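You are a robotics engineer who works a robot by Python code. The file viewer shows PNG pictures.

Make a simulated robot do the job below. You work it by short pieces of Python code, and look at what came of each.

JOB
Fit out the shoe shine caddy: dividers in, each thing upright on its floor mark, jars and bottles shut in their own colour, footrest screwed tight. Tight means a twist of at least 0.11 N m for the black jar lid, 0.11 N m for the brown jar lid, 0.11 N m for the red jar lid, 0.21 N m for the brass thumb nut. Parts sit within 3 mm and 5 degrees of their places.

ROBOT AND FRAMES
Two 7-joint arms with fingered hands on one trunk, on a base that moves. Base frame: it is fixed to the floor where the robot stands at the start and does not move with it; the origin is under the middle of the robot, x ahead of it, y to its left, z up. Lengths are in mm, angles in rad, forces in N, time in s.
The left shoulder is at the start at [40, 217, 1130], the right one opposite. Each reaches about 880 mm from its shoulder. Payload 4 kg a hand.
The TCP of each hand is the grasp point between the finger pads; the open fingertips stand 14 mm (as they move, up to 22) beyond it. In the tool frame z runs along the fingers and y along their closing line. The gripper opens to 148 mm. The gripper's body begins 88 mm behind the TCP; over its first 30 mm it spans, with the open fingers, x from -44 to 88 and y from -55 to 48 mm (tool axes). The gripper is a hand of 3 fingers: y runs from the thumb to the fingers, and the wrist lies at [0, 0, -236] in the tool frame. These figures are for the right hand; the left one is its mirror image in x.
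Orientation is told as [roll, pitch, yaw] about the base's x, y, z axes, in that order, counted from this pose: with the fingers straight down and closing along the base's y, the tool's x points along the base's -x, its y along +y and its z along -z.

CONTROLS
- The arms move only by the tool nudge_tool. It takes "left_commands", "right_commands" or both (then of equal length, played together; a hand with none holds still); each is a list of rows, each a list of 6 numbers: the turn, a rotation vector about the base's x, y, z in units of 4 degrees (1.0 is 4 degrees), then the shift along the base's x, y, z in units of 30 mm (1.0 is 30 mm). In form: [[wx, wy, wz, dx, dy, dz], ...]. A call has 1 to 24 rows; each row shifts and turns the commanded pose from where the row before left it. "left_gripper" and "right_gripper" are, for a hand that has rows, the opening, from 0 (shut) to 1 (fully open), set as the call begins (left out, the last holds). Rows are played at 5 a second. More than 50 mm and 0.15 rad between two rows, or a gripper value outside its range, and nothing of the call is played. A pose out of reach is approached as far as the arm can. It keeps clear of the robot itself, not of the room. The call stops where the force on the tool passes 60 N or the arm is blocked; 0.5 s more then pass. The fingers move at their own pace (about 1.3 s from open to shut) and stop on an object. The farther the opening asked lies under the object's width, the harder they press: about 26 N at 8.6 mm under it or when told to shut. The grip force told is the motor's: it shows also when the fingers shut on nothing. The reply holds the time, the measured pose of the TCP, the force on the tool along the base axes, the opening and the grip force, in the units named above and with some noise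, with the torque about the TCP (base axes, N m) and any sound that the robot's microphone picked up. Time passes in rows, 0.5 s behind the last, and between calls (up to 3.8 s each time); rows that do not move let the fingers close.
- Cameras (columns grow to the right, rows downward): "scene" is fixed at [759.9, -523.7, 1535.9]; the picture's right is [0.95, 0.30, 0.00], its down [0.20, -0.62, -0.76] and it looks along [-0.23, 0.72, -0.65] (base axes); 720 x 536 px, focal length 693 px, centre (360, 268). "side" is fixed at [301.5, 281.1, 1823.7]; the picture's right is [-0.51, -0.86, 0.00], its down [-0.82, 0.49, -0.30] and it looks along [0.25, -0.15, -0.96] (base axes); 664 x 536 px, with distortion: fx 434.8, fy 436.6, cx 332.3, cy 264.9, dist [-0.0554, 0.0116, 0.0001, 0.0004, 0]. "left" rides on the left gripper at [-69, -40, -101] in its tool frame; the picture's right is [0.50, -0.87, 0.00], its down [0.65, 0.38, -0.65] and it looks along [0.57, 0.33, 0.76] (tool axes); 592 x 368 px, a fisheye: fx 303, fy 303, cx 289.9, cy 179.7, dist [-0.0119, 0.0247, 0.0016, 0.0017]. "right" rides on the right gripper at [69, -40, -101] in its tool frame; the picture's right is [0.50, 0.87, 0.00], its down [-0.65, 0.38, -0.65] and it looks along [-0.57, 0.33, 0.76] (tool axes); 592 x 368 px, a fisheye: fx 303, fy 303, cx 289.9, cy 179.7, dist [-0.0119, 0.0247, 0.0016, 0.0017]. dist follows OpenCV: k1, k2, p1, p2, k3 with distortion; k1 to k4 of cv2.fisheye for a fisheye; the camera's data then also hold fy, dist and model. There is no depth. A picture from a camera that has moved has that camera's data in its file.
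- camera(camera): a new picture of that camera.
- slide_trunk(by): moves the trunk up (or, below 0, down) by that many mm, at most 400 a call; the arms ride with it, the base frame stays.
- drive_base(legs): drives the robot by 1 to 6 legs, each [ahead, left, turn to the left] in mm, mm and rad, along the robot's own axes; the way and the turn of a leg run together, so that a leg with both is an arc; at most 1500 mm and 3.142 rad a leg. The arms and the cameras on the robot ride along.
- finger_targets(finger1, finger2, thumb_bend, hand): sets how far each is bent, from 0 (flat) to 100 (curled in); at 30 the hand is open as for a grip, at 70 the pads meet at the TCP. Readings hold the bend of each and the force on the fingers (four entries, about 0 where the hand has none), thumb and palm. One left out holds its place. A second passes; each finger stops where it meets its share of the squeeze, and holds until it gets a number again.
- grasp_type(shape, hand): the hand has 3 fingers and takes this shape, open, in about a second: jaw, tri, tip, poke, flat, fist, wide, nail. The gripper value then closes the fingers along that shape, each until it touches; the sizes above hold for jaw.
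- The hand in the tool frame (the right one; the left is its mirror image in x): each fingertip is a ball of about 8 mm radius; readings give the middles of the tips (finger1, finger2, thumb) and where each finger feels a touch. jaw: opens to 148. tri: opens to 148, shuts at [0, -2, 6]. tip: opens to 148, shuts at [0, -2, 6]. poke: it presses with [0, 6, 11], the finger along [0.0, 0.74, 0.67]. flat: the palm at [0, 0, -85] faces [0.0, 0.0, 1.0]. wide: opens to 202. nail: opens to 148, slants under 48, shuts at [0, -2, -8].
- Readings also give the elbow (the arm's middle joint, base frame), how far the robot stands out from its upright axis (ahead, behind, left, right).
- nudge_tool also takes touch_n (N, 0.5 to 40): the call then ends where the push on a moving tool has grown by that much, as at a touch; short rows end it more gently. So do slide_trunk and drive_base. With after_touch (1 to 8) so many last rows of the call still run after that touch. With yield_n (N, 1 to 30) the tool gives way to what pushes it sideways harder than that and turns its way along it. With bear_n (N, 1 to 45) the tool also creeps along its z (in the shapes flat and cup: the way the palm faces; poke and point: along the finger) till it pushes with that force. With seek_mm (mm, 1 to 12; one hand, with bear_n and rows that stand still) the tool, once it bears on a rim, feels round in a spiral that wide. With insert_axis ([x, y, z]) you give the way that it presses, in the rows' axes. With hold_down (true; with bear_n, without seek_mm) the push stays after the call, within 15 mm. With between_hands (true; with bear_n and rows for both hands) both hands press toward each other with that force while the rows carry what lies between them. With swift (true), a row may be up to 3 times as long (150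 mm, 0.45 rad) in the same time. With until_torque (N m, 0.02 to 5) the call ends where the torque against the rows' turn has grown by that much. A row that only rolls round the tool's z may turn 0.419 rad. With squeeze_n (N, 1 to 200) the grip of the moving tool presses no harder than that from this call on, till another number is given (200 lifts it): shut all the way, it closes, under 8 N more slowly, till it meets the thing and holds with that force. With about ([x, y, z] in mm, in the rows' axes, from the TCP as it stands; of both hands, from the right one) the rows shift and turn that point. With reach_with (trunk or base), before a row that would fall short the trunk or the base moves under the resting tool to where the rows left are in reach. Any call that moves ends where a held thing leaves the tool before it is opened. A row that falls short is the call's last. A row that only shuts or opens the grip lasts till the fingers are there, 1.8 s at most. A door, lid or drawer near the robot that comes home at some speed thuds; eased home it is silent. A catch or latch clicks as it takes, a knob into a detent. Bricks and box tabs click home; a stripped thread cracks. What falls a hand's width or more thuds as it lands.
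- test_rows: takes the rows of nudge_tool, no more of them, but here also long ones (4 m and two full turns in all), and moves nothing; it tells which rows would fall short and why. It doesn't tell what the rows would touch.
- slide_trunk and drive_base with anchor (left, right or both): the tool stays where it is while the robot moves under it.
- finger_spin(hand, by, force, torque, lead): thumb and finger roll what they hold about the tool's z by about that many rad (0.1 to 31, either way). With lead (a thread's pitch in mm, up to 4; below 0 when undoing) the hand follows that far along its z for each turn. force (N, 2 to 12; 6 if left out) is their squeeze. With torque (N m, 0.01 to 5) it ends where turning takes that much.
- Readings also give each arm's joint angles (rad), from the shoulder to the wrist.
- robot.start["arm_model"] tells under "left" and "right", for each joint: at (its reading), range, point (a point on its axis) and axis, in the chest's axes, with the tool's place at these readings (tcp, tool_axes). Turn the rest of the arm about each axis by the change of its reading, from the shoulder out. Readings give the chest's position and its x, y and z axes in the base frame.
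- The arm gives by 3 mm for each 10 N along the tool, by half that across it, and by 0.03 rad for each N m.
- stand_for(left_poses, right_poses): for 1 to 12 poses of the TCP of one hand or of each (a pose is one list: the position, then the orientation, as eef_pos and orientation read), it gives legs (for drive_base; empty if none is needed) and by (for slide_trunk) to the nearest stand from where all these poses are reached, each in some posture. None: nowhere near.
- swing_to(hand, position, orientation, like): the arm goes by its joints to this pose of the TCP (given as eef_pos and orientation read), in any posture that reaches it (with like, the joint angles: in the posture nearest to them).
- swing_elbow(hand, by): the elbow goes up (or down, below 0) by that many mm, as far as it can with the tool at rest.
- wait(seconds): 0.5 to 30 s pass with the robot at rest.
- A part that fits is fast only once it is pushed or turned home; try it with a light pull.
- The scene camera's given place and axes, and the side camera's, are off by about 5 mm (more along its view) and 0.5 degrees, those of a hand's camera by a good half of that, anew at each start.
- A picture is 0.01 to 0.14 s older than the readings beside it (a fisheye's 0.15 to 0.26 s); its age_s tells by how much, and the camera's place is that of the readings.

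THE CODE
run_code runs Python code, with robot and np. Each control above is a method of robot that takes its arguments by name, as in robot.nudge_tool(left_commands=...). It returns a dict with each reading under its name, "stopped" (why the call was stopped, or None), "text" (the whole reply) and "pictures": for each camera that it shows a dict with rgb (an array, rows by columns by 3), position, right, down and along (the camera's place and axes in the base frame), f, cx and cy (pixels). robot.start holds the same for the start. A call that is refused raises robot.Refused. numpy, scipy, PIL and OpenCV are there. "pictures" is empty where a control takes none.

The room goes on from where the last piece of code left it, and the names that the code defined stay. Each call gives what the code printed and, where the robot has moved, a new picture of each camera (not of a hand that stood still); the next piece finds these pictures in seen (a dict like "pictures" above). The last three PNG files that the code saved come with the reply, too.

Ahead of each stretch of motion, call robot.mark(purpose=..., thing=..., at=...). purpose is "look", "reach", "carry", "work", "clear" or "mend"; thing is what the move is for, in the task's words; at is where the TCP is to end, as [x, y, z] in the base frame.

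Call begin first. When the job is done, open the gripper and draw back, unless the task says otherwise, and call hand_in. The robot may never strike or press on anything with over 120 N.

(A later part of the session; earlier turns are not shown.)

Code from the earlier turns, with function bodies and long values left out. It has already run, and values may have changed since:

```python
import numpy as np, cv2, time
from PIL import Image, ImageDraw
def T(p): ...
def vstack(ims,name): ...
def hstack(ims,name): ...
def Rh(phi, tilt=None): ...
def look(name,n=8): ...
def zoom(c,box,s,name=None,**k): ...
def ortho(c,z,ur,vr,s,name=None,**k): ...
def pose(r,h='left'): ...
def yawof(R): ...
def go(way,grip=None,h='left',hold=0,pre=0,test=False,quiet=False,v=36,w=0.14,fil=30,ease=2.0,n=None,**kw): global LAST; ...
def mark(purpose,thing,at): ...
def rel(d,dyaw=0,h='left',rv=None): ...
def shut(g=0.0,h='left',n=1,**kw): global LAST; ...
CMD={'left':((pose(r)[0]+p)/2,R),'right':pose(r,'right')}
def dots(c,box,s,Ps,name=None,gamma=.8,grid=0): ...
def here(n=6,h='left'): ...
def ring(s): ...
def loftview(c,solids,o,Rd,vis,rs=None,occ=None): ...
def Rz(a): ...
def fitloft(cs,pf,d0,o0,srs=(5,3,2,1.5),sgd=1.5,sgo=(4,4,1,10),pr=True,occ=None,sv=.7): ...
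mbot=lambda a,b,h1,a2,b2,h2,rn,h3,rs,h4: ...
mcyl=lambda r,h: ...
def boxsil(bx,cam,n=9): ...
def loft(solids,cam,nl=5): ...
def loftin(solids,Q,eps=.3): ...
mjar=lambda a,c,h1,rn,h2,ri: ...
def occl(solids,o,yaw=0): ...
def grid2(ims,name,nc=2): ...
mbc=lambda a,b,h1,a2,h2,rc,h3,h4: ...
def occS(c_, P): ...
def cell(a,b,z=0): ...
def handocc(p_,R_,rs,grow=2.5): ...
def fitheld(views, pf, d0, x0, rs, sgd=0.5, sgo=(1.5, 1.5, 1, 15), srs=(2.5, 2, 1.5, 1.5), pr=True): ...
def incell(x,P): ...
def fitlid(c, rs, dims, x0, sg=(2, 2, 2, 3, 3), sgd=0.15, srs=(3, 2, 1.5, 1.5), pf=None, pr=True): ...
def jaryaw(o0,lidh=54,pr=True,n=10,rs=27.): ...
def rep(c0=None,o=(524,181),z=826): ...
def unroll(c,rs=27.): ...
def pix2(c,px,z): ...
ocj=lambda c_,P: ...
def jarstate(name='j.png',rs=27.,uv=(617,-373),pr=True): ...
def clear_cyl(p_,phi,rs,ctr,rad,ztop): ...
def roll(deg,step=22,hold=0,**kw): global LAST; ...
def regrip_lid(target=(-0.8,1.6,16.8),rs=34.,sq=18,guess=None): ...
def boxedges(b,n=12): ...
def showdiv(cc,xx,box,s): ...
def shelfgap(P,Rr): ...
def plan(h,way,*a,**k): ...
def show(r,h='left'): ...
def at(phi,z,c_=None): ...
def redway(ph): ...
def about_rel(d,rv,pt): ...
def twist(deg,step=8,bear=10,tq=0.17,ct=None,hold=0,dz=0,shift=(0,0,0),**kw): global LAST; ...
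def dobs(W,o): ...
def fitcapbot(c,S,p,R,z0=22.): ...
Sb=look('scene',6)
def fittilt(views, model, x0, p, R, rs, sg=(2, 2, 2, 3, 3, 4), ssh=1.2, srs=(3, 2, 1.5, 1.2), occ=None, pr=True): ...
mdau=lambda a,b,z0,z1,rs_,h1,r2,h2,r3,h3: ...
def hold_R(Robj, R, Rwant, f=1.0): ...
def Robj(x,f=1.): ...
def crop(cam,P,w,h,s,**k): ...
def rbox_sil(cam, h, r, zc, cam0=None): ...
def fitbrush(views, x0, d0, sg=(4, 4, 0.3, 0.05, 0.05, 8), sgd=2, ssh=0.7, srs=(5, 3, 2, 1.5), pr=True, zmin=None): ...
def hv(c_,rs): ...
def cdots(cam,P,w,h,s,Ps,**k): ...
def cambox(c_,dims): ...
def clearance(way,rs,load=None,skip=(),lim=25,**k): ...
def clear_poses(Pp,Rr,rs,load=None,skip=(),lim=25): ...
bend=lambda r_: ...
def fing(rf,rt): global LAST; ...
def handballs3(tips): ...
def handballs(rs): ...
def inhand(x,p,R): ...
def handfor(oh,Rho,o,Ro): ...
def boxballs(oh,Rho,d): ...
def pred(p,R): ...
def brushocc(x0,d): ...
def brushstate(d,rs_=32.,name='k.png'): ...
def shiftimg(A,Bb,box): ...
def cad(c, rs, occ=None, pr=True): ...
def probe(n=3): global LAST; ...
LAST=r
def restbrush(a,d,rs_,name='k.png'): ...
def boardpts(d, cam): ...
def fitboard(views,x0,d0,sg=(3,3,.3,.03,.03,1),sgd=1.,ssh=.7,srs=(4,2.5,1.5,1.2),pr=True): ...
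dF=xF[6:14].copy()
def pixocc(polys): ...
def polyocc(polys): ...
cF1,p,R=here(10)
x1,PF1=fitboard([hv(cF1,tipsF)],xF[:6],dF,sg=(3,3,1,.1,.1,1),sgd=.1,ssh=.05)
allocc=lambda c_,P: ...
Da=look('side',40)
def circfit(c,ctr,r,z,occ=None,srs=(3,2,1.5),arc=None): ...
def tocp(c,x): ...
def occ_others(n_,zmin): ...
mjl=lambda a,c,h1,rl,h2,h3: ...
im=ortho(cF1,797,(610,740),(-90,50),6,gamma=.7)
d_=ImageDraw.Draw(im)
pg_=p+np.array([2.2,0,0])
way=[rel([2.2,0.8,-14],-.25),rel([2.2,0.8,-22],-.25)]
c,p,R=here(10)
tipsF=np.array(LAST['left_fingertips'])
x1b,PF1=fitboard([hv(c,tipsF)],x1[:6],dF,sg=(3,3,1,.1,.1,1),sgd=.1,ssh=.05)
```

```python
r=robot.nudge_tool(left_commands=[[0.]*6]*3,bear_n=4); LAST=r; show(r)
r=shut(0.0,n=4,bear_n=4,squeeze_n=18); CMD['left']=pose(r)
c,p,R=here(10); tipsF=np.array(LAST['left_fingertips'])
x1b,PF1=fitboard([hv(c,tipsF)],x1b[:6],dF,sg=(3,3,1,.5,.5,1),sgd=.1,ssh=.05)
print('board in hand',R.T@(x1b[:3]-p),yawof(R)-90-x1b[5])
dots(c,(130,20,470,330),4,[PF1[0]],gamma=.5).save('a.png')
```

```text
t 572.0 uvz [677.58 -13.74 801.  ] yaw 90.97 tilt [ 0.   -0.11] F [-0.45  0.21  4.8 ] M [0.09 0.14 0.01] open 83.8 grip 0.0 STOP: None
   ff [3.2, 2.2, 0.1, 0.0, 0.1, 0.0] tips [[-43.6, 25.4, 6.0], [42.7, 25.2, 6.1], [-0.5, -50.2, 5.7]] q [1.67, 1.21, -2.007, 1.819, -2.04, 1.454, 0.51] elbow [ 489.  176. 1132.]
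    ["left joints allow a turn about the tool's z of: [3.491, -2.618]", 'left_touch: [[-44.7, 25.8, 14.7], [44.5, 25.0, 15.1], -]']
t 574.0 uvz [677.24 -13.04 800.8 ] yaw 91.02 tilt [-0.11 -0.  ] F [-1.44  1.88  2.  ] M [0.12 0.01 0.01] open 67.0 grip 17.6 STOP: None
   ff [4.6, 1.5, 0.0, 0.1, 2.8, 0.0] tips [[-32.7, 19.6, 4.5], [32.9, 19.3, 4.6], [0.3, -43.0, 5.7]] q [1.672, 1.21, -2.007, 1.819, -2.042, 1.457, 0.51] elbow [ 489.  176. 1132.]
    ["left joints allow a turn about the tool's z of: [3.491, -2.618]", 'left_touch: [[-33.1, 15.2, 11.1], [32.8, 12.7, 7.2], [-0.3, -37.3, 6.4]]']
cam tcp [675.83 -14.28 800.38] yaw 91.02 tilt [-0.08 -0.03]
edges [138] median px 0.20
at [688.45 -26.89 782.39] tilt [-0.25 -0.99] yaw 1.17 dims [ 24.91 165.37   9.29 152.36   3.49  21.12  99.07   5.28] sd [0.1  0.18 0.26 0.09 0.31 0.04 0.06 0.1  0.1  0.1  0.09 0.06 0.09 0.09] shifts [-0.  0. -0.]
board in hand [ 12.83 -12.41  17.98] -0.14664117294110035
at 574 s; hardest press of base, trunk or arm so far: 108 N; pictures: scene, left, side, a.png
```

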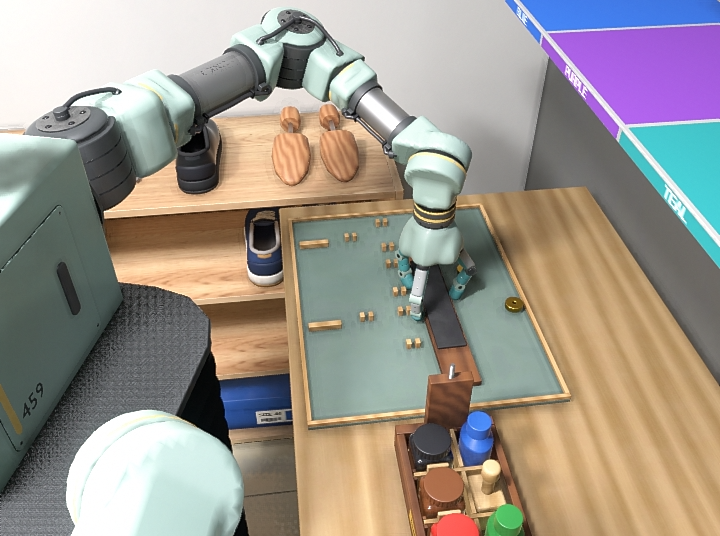

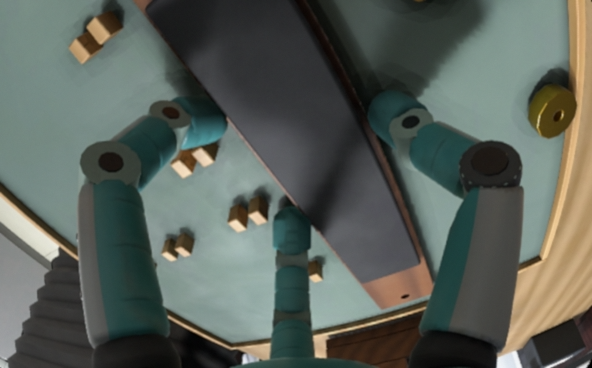

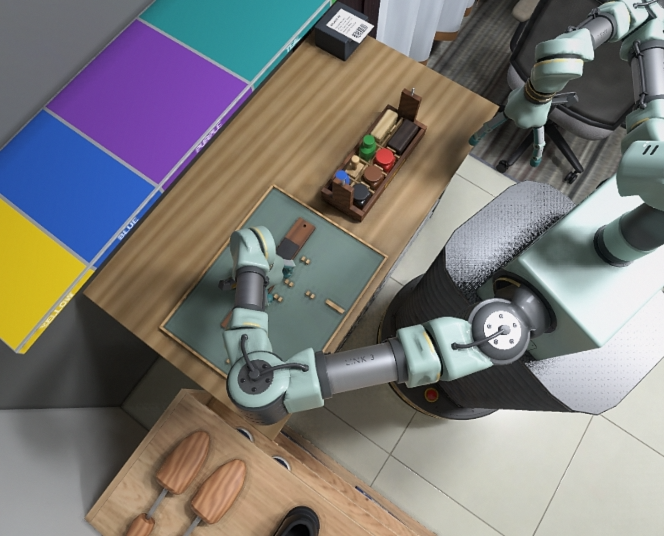

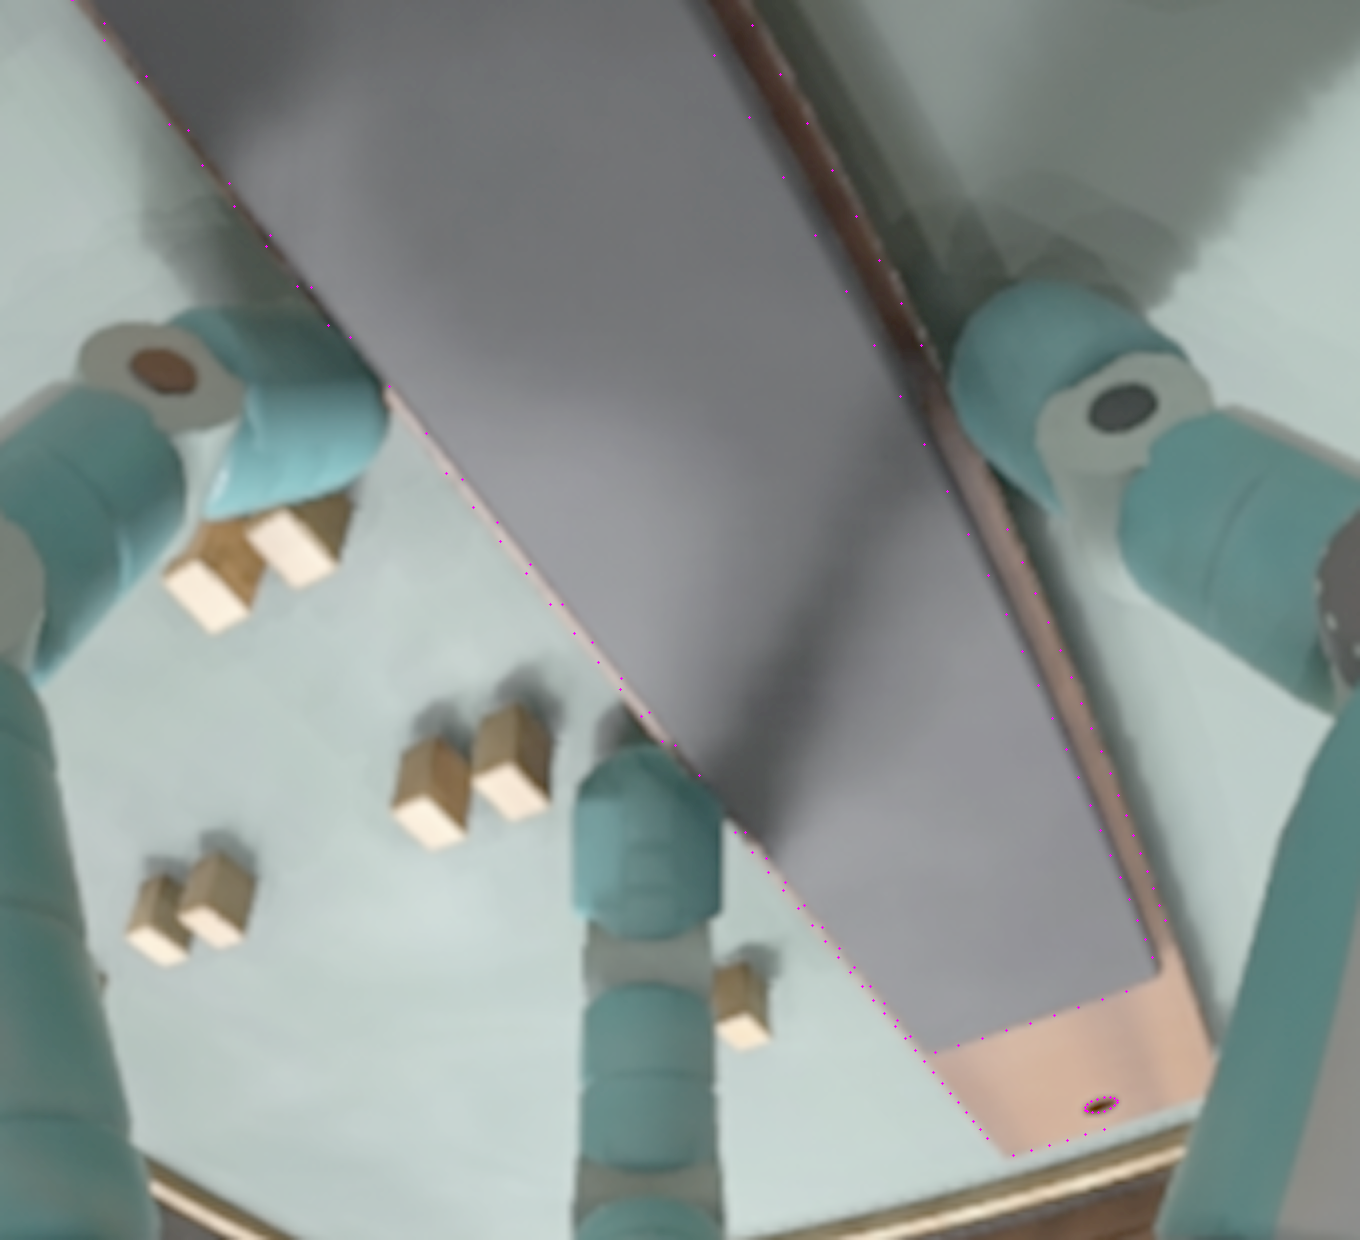

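```python
F,M=probe(2); print(LAST['left_bend'])
Sb2=look('scene',10); zoom(Sb2,(380,230,500,350),8,gamma=.7).save('a.png')
```

```text
F [-0.53  0.81  3.54] M [ 0.05  0.06 -0.01]
t 574.6 uvz [677.79 -13.29 800.9 ] yaw 90.97 tilt [ 0.12 -0.11] F [-0.82  2.04  4.4 ] M [-0.02  0.1  -0.03] open 56.2 grip 18.0 STOP: None
   ff [10.4, 10.3, 0.1, 0.1, 19.6, 0.0] tips [[-15.3, 17.3, 1.7], [16.2, 17.4, 2.2], [0.2, -42.1, 5.8]] q [1.672, 1.211, -2.007, 1.82, -2.042, 1.452, 0.511] elbow [ 489.  175. 1132.]
    ['left_touch: [[-14.4, 12.4, 6.4], [15.8, 12.2, 6.1], [-1.0, -38.4, 5.3]]']
[64.0, 63.0, 51.0]
at 575 s; hardest press of base, trunk or arm so far: 108 N; pictures: scene, left, side, a.png
```

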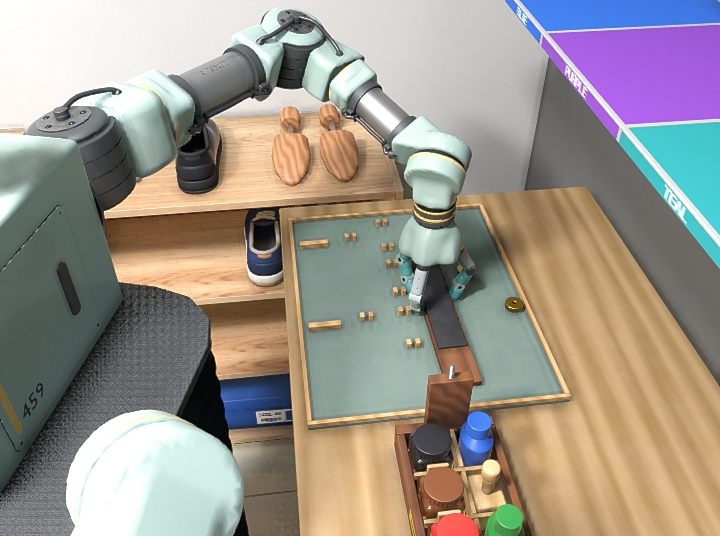

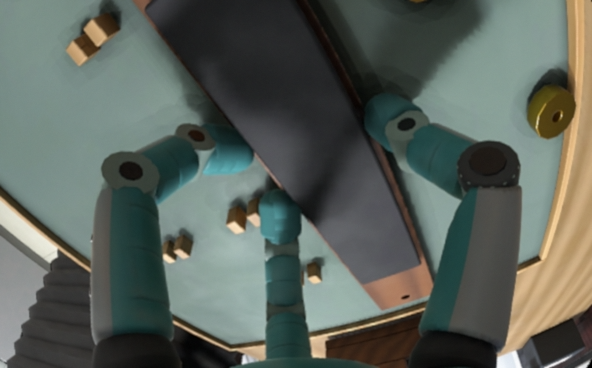

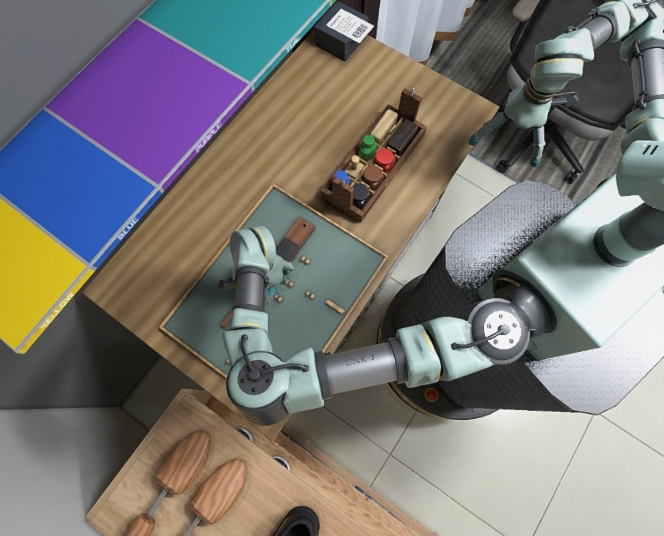

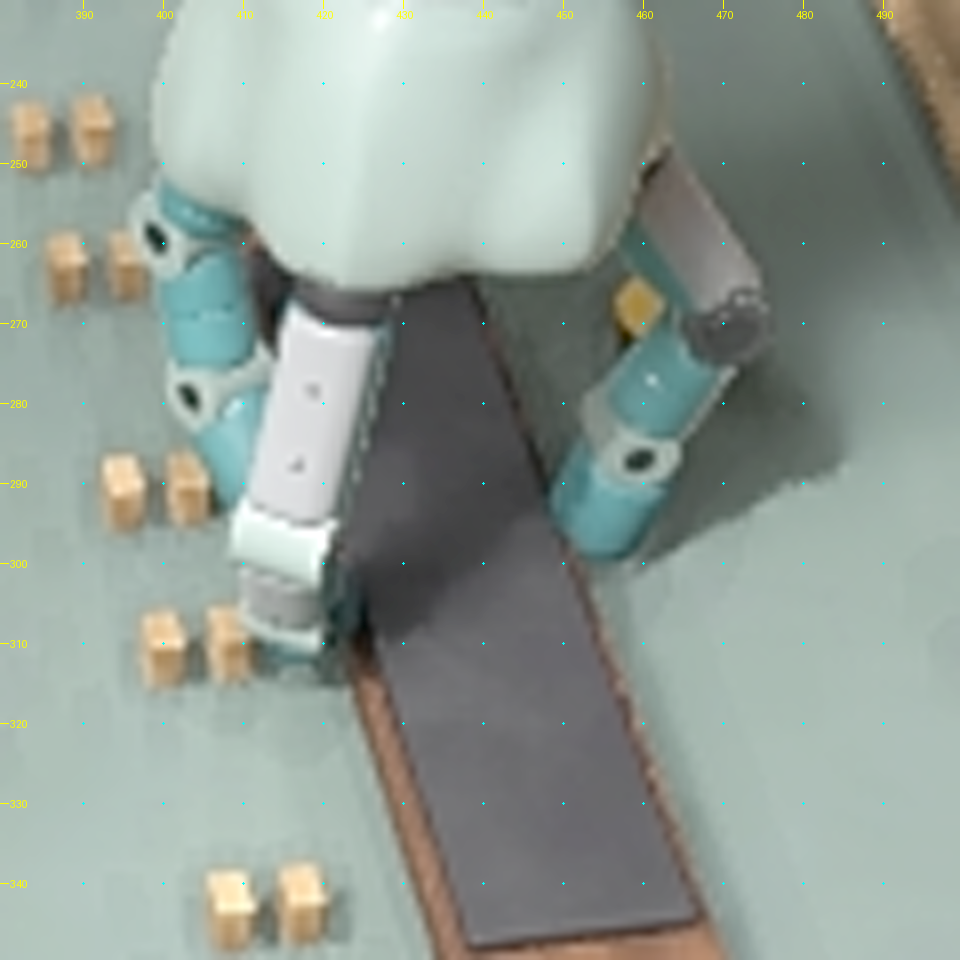

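```python
mark('carry','footrest',[629,-417,930])
CMD['left']=pose(LAST)
go([rel([0,0,16])],v=3,ease=0,hold=3)
c,p,R=here(10); tipsF=np.array(LAST['left_fingertips'])
x0=x1b[:6].copy(); x0[2]+=15
x1c,PF1=fitboard([hv(c,tipsF)],x0,dF,sg=(3,3,4,2,3,1),sgd=.1,ssh=.05,srs=(6,4,2.5,1.5,1.2))
print('board in hand',R.T@(x1c[:3]-p),yawof(R)-90-x1c[5],T(LAST['left_mean force']))
dots(c,(130,20,470,330),4,[PF1[0]],gamma=.5).save('a.png')
```

```text
t 576.5 uvz [675.59 -13.26 816.8 ] yaw 90.97 tilt [ 0.   -0.11] F [-0.06  0.58 -1.8 ] M [ 0.03 -0.01  0.03] open 54.4 grip 17.8 STOP: None
   ff [10.0, 9.8, 0.0, 0.1, 18.9, 0.0] tips [[-13.2, 15.7, 1.7], [16.0, 17.1, 2.2], [0.2, -42.1, 5.8]] q [1.709, 1.22, -1.998, 1.836, -2.044, 1.503, 0.492] elbow [ 487.  180. 1140.]
    ["left joints allow a turn about the tool's z of: [3.491, -2.618]", 'left_touch: [[-13.6, 12.5, 10.5], [14.1, 13.5, 9.9], [0.8, -37.1, 5.6]]']
cam tcp [677.17 -14.57 816.75] yaw 90.96 tilt [ 0.01 -0.13]
edges [138] median px 0.22
at [691.   -24.05 800.29] tilt [ 0.54 -6.21] yaw 1.22 dims [ 24.78 165.39   9.29 152.32   3.51  21.21  99.12   5.34] sd [0.15 1.12 0.47 0.13 0.49 0.07 0.08 0.1  0.1  0.1  0.09 0.07 0.1  0.09] shifts [0. 0. 0.]
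board in hand [  9.67 -13.67  16.49] -0.2518691717186816 [-0.33  0.05 -1.45]
at 577 s; hardest press of base, trunk or arm so far: 108 N; pictures: scene, left, side, a.png
```

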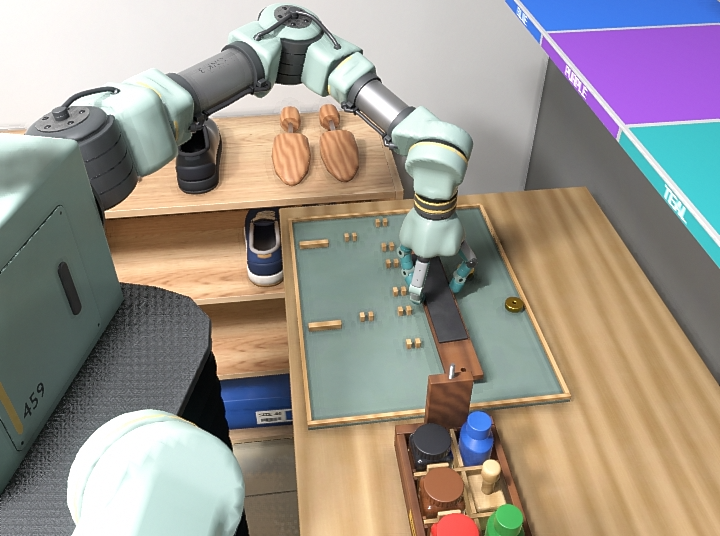

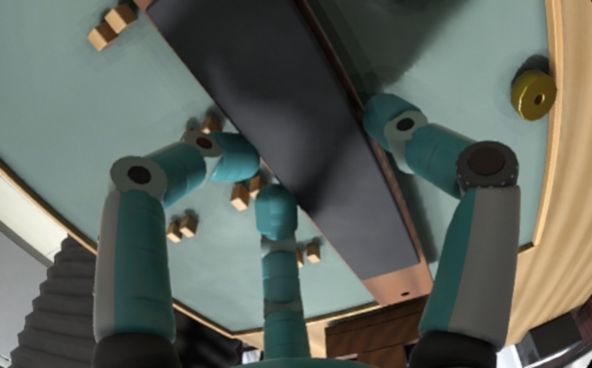

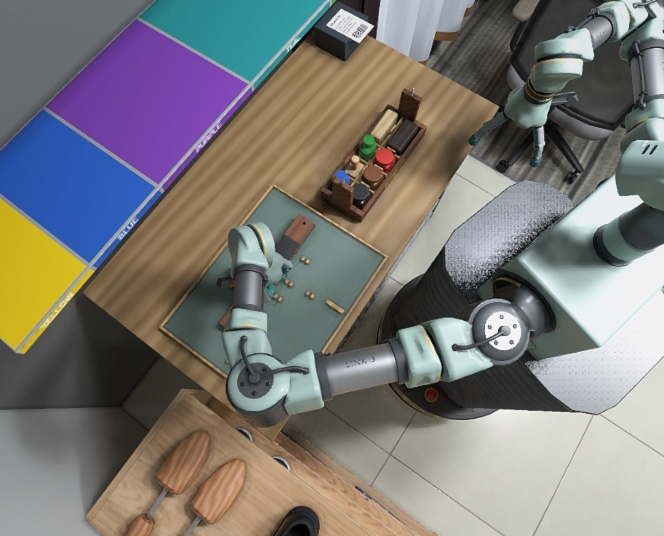

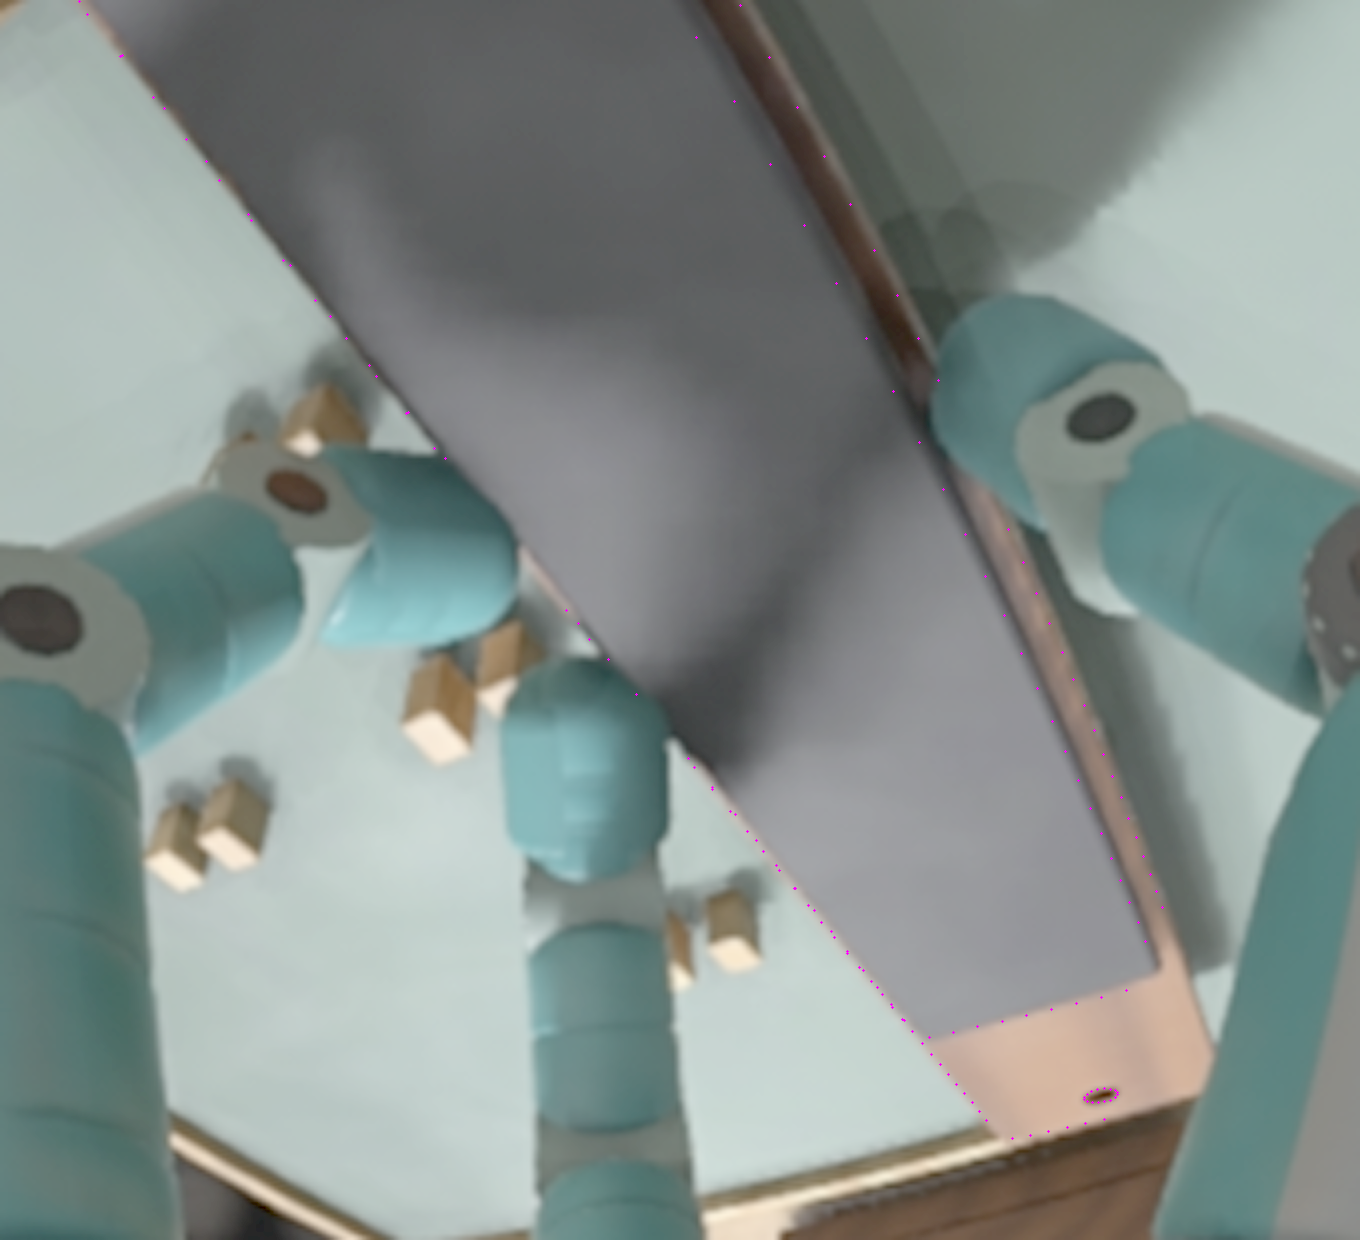

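```python
a_=ortho(Da,797,(560,740),(-200,160),3.5,gamma=.7); b_=ortho(Sb2,797,(560,740),(-200,160),3.5,gamma=.7)
vstack([a_,b_],'a.png')
hstack([ortho(Sb,797,(560,740),(-200,160),3.5,gamma=.7)],'b.png')
ortho(cF1,797,(600,690),(-130,100),5,gamma=.7).save('c.png')
```

```text
at 577 s; hardest press of base, trunk or arm so far: 108 N; pictures: a.png, b.png, c.png
```

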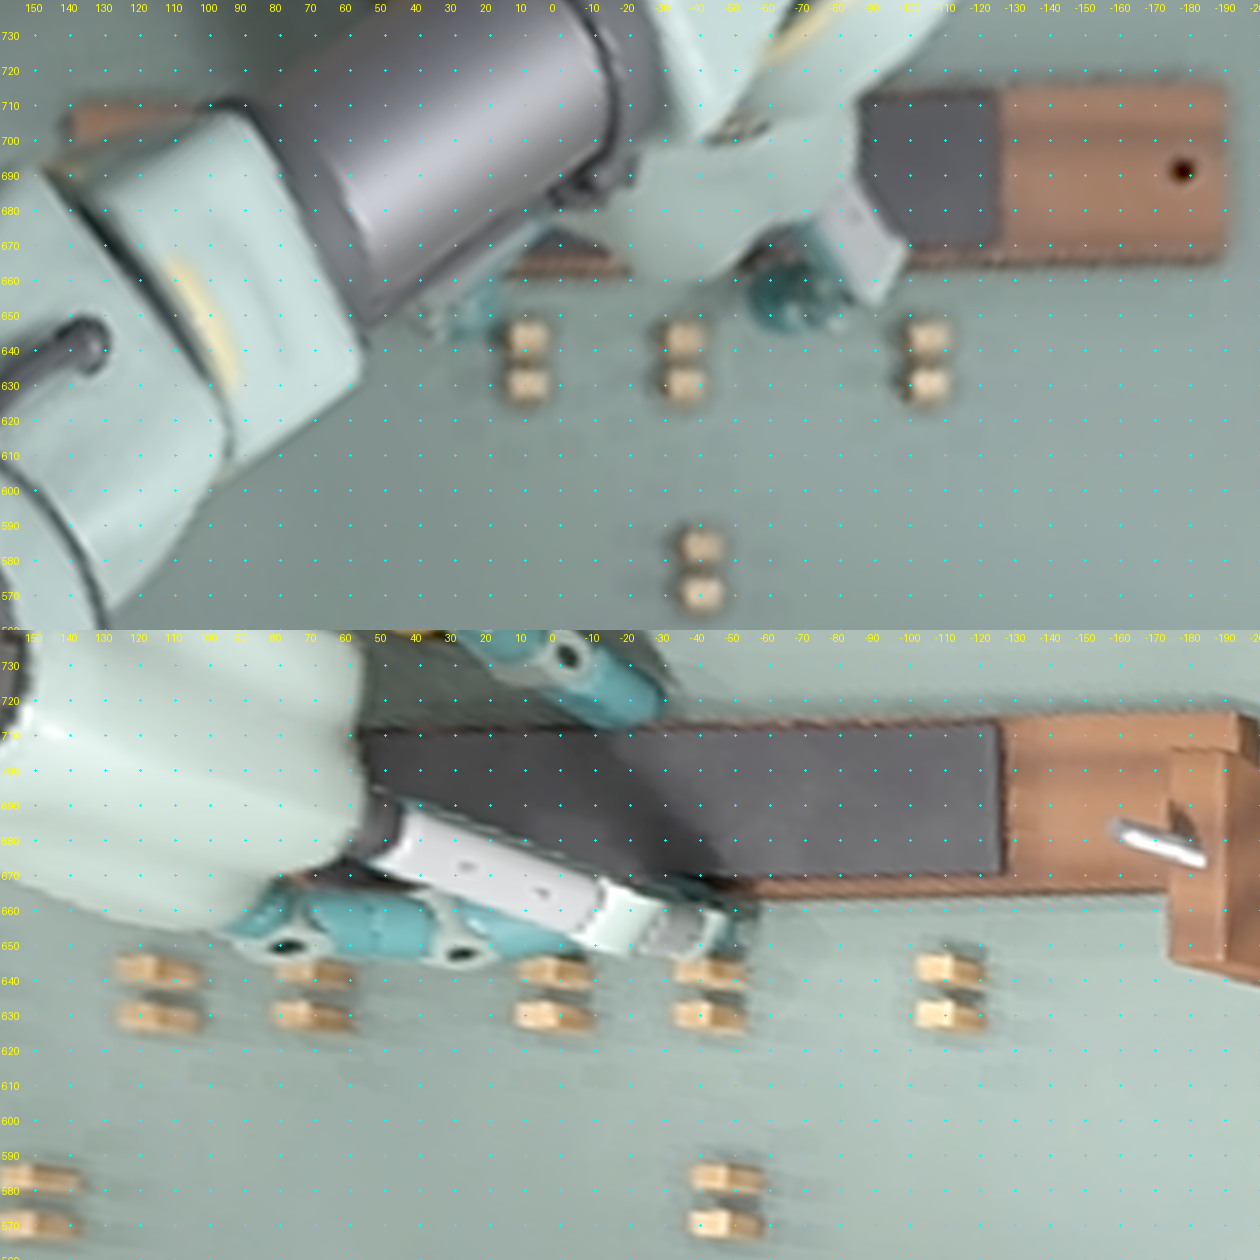

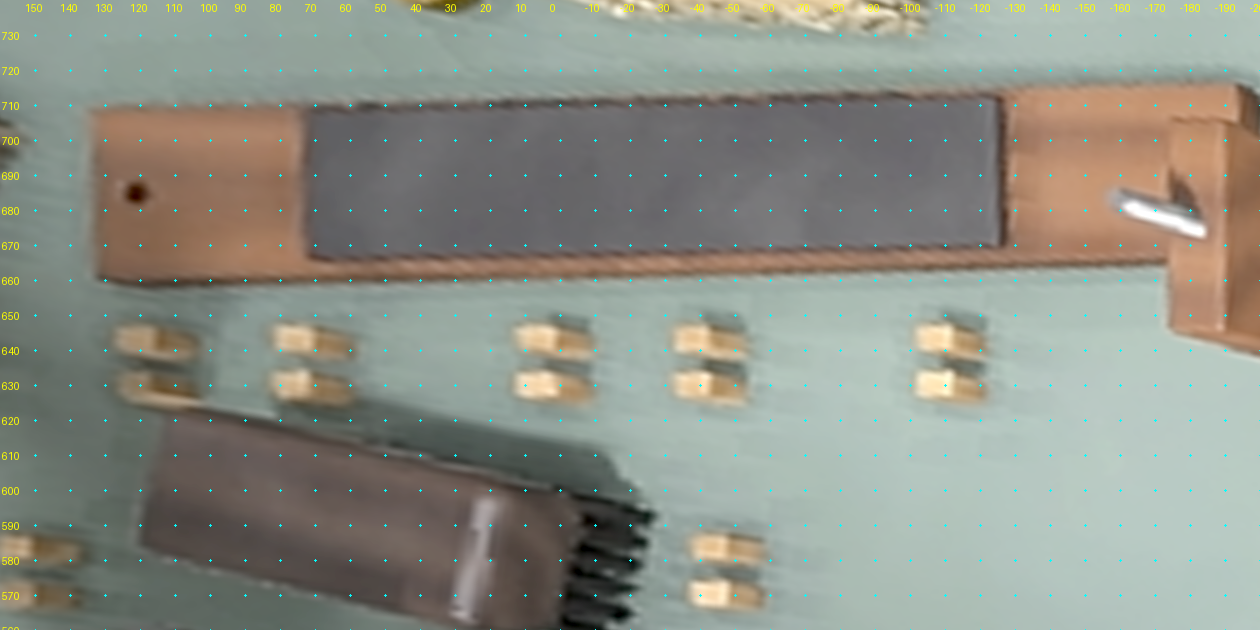

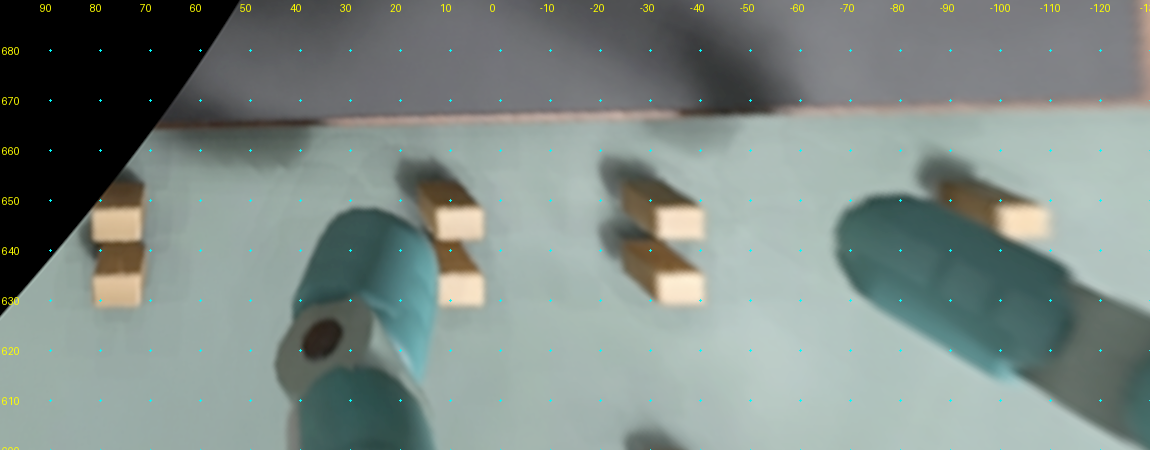

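```python
mark('mend','footrest',[623,-14,811])
go([rel([0,0,6]),rel([-54,0,6],-1.2),rel([-54,0,-1],-1.2)],v=12,fil=6,ease=1,quiet=True)
go([rel([0,0,-9])],v=1.5,ease=0,touch_n=1.5)
c,p,R=here(10); tipsF=np.array(LAST['left_fingertips'])
x0=np.r_[p+R@np.array([10.5,-13.6,16.5]),0.3,-6,yawof(R)-90+.25]
x1c,PF1=fitboard([hv(c,tipsF)],x0,dF,sg=(3,3,4,2,3,1),sgd=.1,ssh=.05,srs=(6,4,2.5,1.5,1.2))
print('board in hand',R.T@(x1c[:3]-p),yawof(R)-90-x1c[5])
dots(c,(130,20,470,330),4,[PF1[0]],gamma=.5).save('a.png')
```

```text
t 579.4 uvz [623.   -13.89 813.9 ] yaw 90.11 tilt [-0.06 -0.11] F [ 0.54 -0.25 -1.7 ] M [ 0.02 -0.03  0.02] open 54.2 grip 17.9 STOP: stopped in row 3 (left hand): the force on the tool changed by as much as was asked; the commanded pose now lies on the row's line, as far along as the tool got
   ff [9.9, 9.5, 0.1, 0.0, 18.8, 0.1] tips [[-13.2, 15.7, 1.7], [14.4, 17.7, 2.3], [0.2, -42.1, 5.8]] q [1.702, 1.318, -2.0, 2.047, -2.131, 1.529, 0.593] elbow [ 457.  200. 1132.]
    ["left joints allow a turn about the tool's z of: [3.665, -2.443]", 'left_touch: [[-13.5, 12.8, 10.5], [14.1, 12.7, 10.3], [-0.1, -37.4, 5.7]]']
cam tcp [622.94 -15.03 813.72] yaw 90.07 tilt [-0.14 -0.02]
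edges [141] median px 0.17
at [636.56 -24.99 797.49] tilt [ 0.16 -6.55] yaw 0.13 dims [ 24.75 165.39   9.29 152.33   3.51  21.22  99.12   5.32] sd [0.15 0.94 0.43 0.1  0.43 0.05 0.08 0.1  0.1  0.1  0.09 0.07 0.1  0.09] shifts [0. 0. 0.]
board in hand [  9.96 -13.64  16.21] -0.05634274648152457
at 579 s; hardest press of base, trunk or arm so far: 108 N; pictures: scene, left, side, a.png
```

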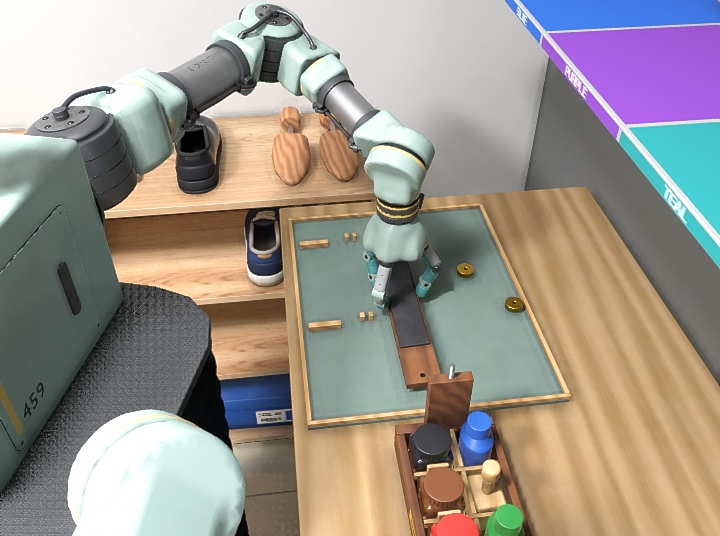

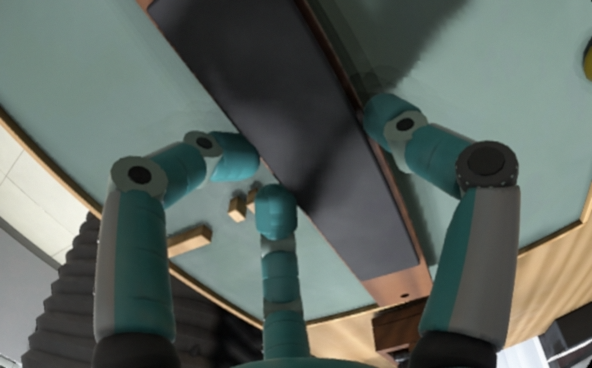

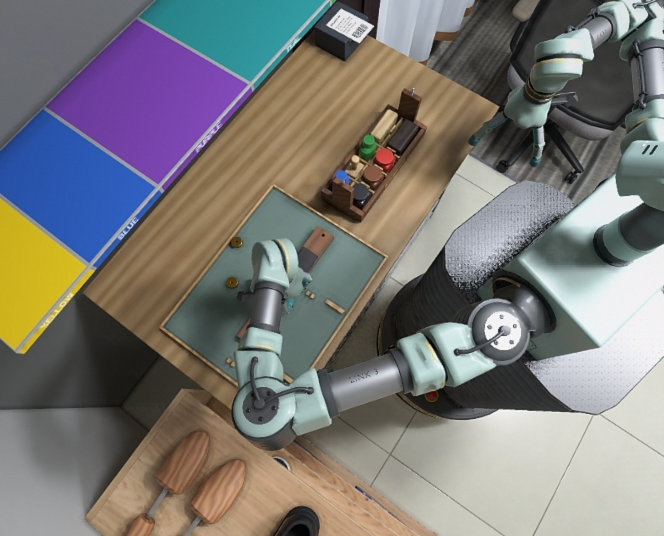

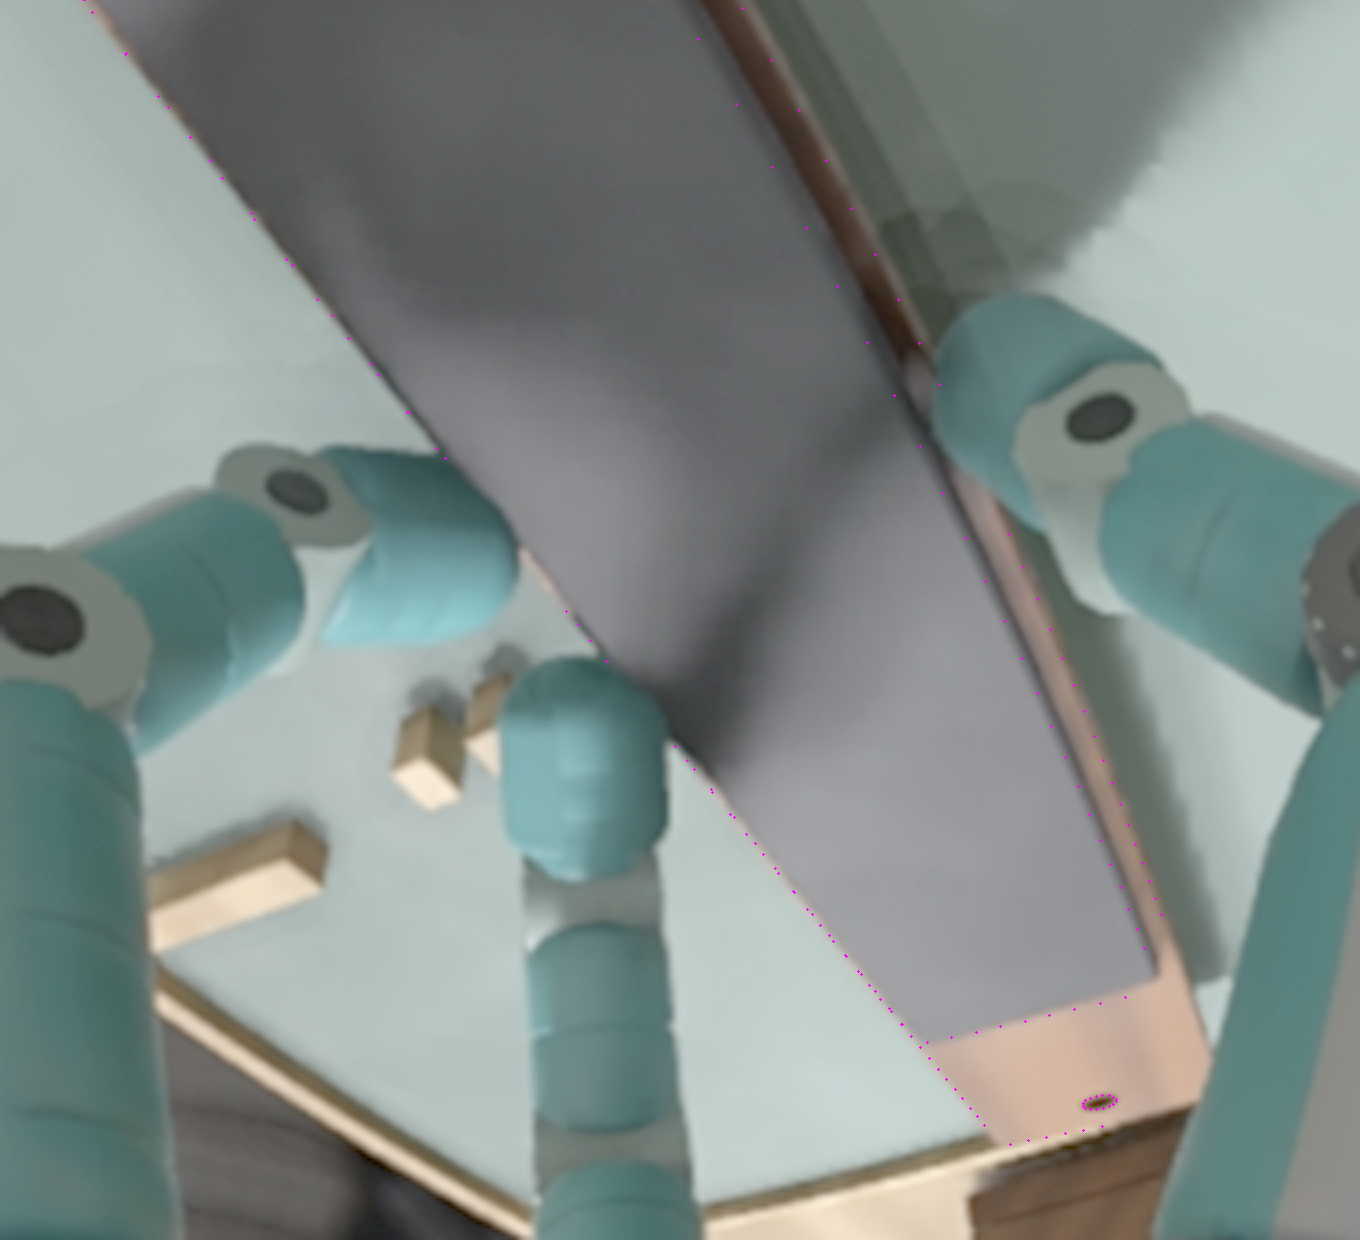

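```python
CMD['left']=((p+pose(LAST)[0])/2,R)
go([rel([0,0,-1.2])],v=1.2,ease=0,quiet=True)
shut((2*50-16)/148)
c,p,R=here(10); tipsF=np.array(LAST['left_fingertips'])
x0=np.r_[636.6,-25,795.5,0,0,0.1]
x1c,PF1=fitboard([hv(c,tipsF)],x0,dF,sg=(3,3,3,.3,.5,1),sgd=.1,ssh=.05,srs=(6,4,2.5,1.5,1.2))
print('board in hand',R.T@(x1c[:3]-p),yawof(R)-90-x1c[5])
dots(c,(130,20,470,330),4,[PF1[0]],gamma=.5).save('a.png')
```

```text
t 581.1 uvz [622.95 -13.76 813.5 ] yaw 90.11 tilt [ 0.06 -0.11] F [-0.1   0.27 -0.4 ] M [ 0.02 -0.04 -0.01] open 85.3 grip 0.1 STOP: None
   ff [0.0, 0.0, 0.1, 0.1, 0.0, 0.1] tips [[-44.4, 24.9, 5.4], [43.5, 25.2, 5.7], [0.0, -50.7, 6.5]] q [1.7, 1.319, -2.0, 2.049, -2.133, 1.527, 0.595] elbow [ 458.  200. 1132.]
    ["left joints allow a turn about the tool's z of: [3.665, -2.443]"]
cam tcp [621.75 -14.54 813.26] yaw 90.23 tilt [-0.03 -0.04]
edges [144] median px 0.21
at [635.03 -26.04 795.32] tilt [-0.22 -0.99] yaw 0.48 dims [ 24.86 165.37   9.29 152.36   3.49  21.05  99.1    5.31] sd [0.12 0.73 0.36 0.11 0.32 0.04 0.08 0.1  0.1  0.1  0.09 0.07 0.1  0.09] shifts [-0. -0. -0.]
board in hand [ 11.54 -13.24  17.94] -0.24507681135488385
at 581 s; hardest press of base, trunk or arm so far: 108 N; pictures: scene, left, side, a.png
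```

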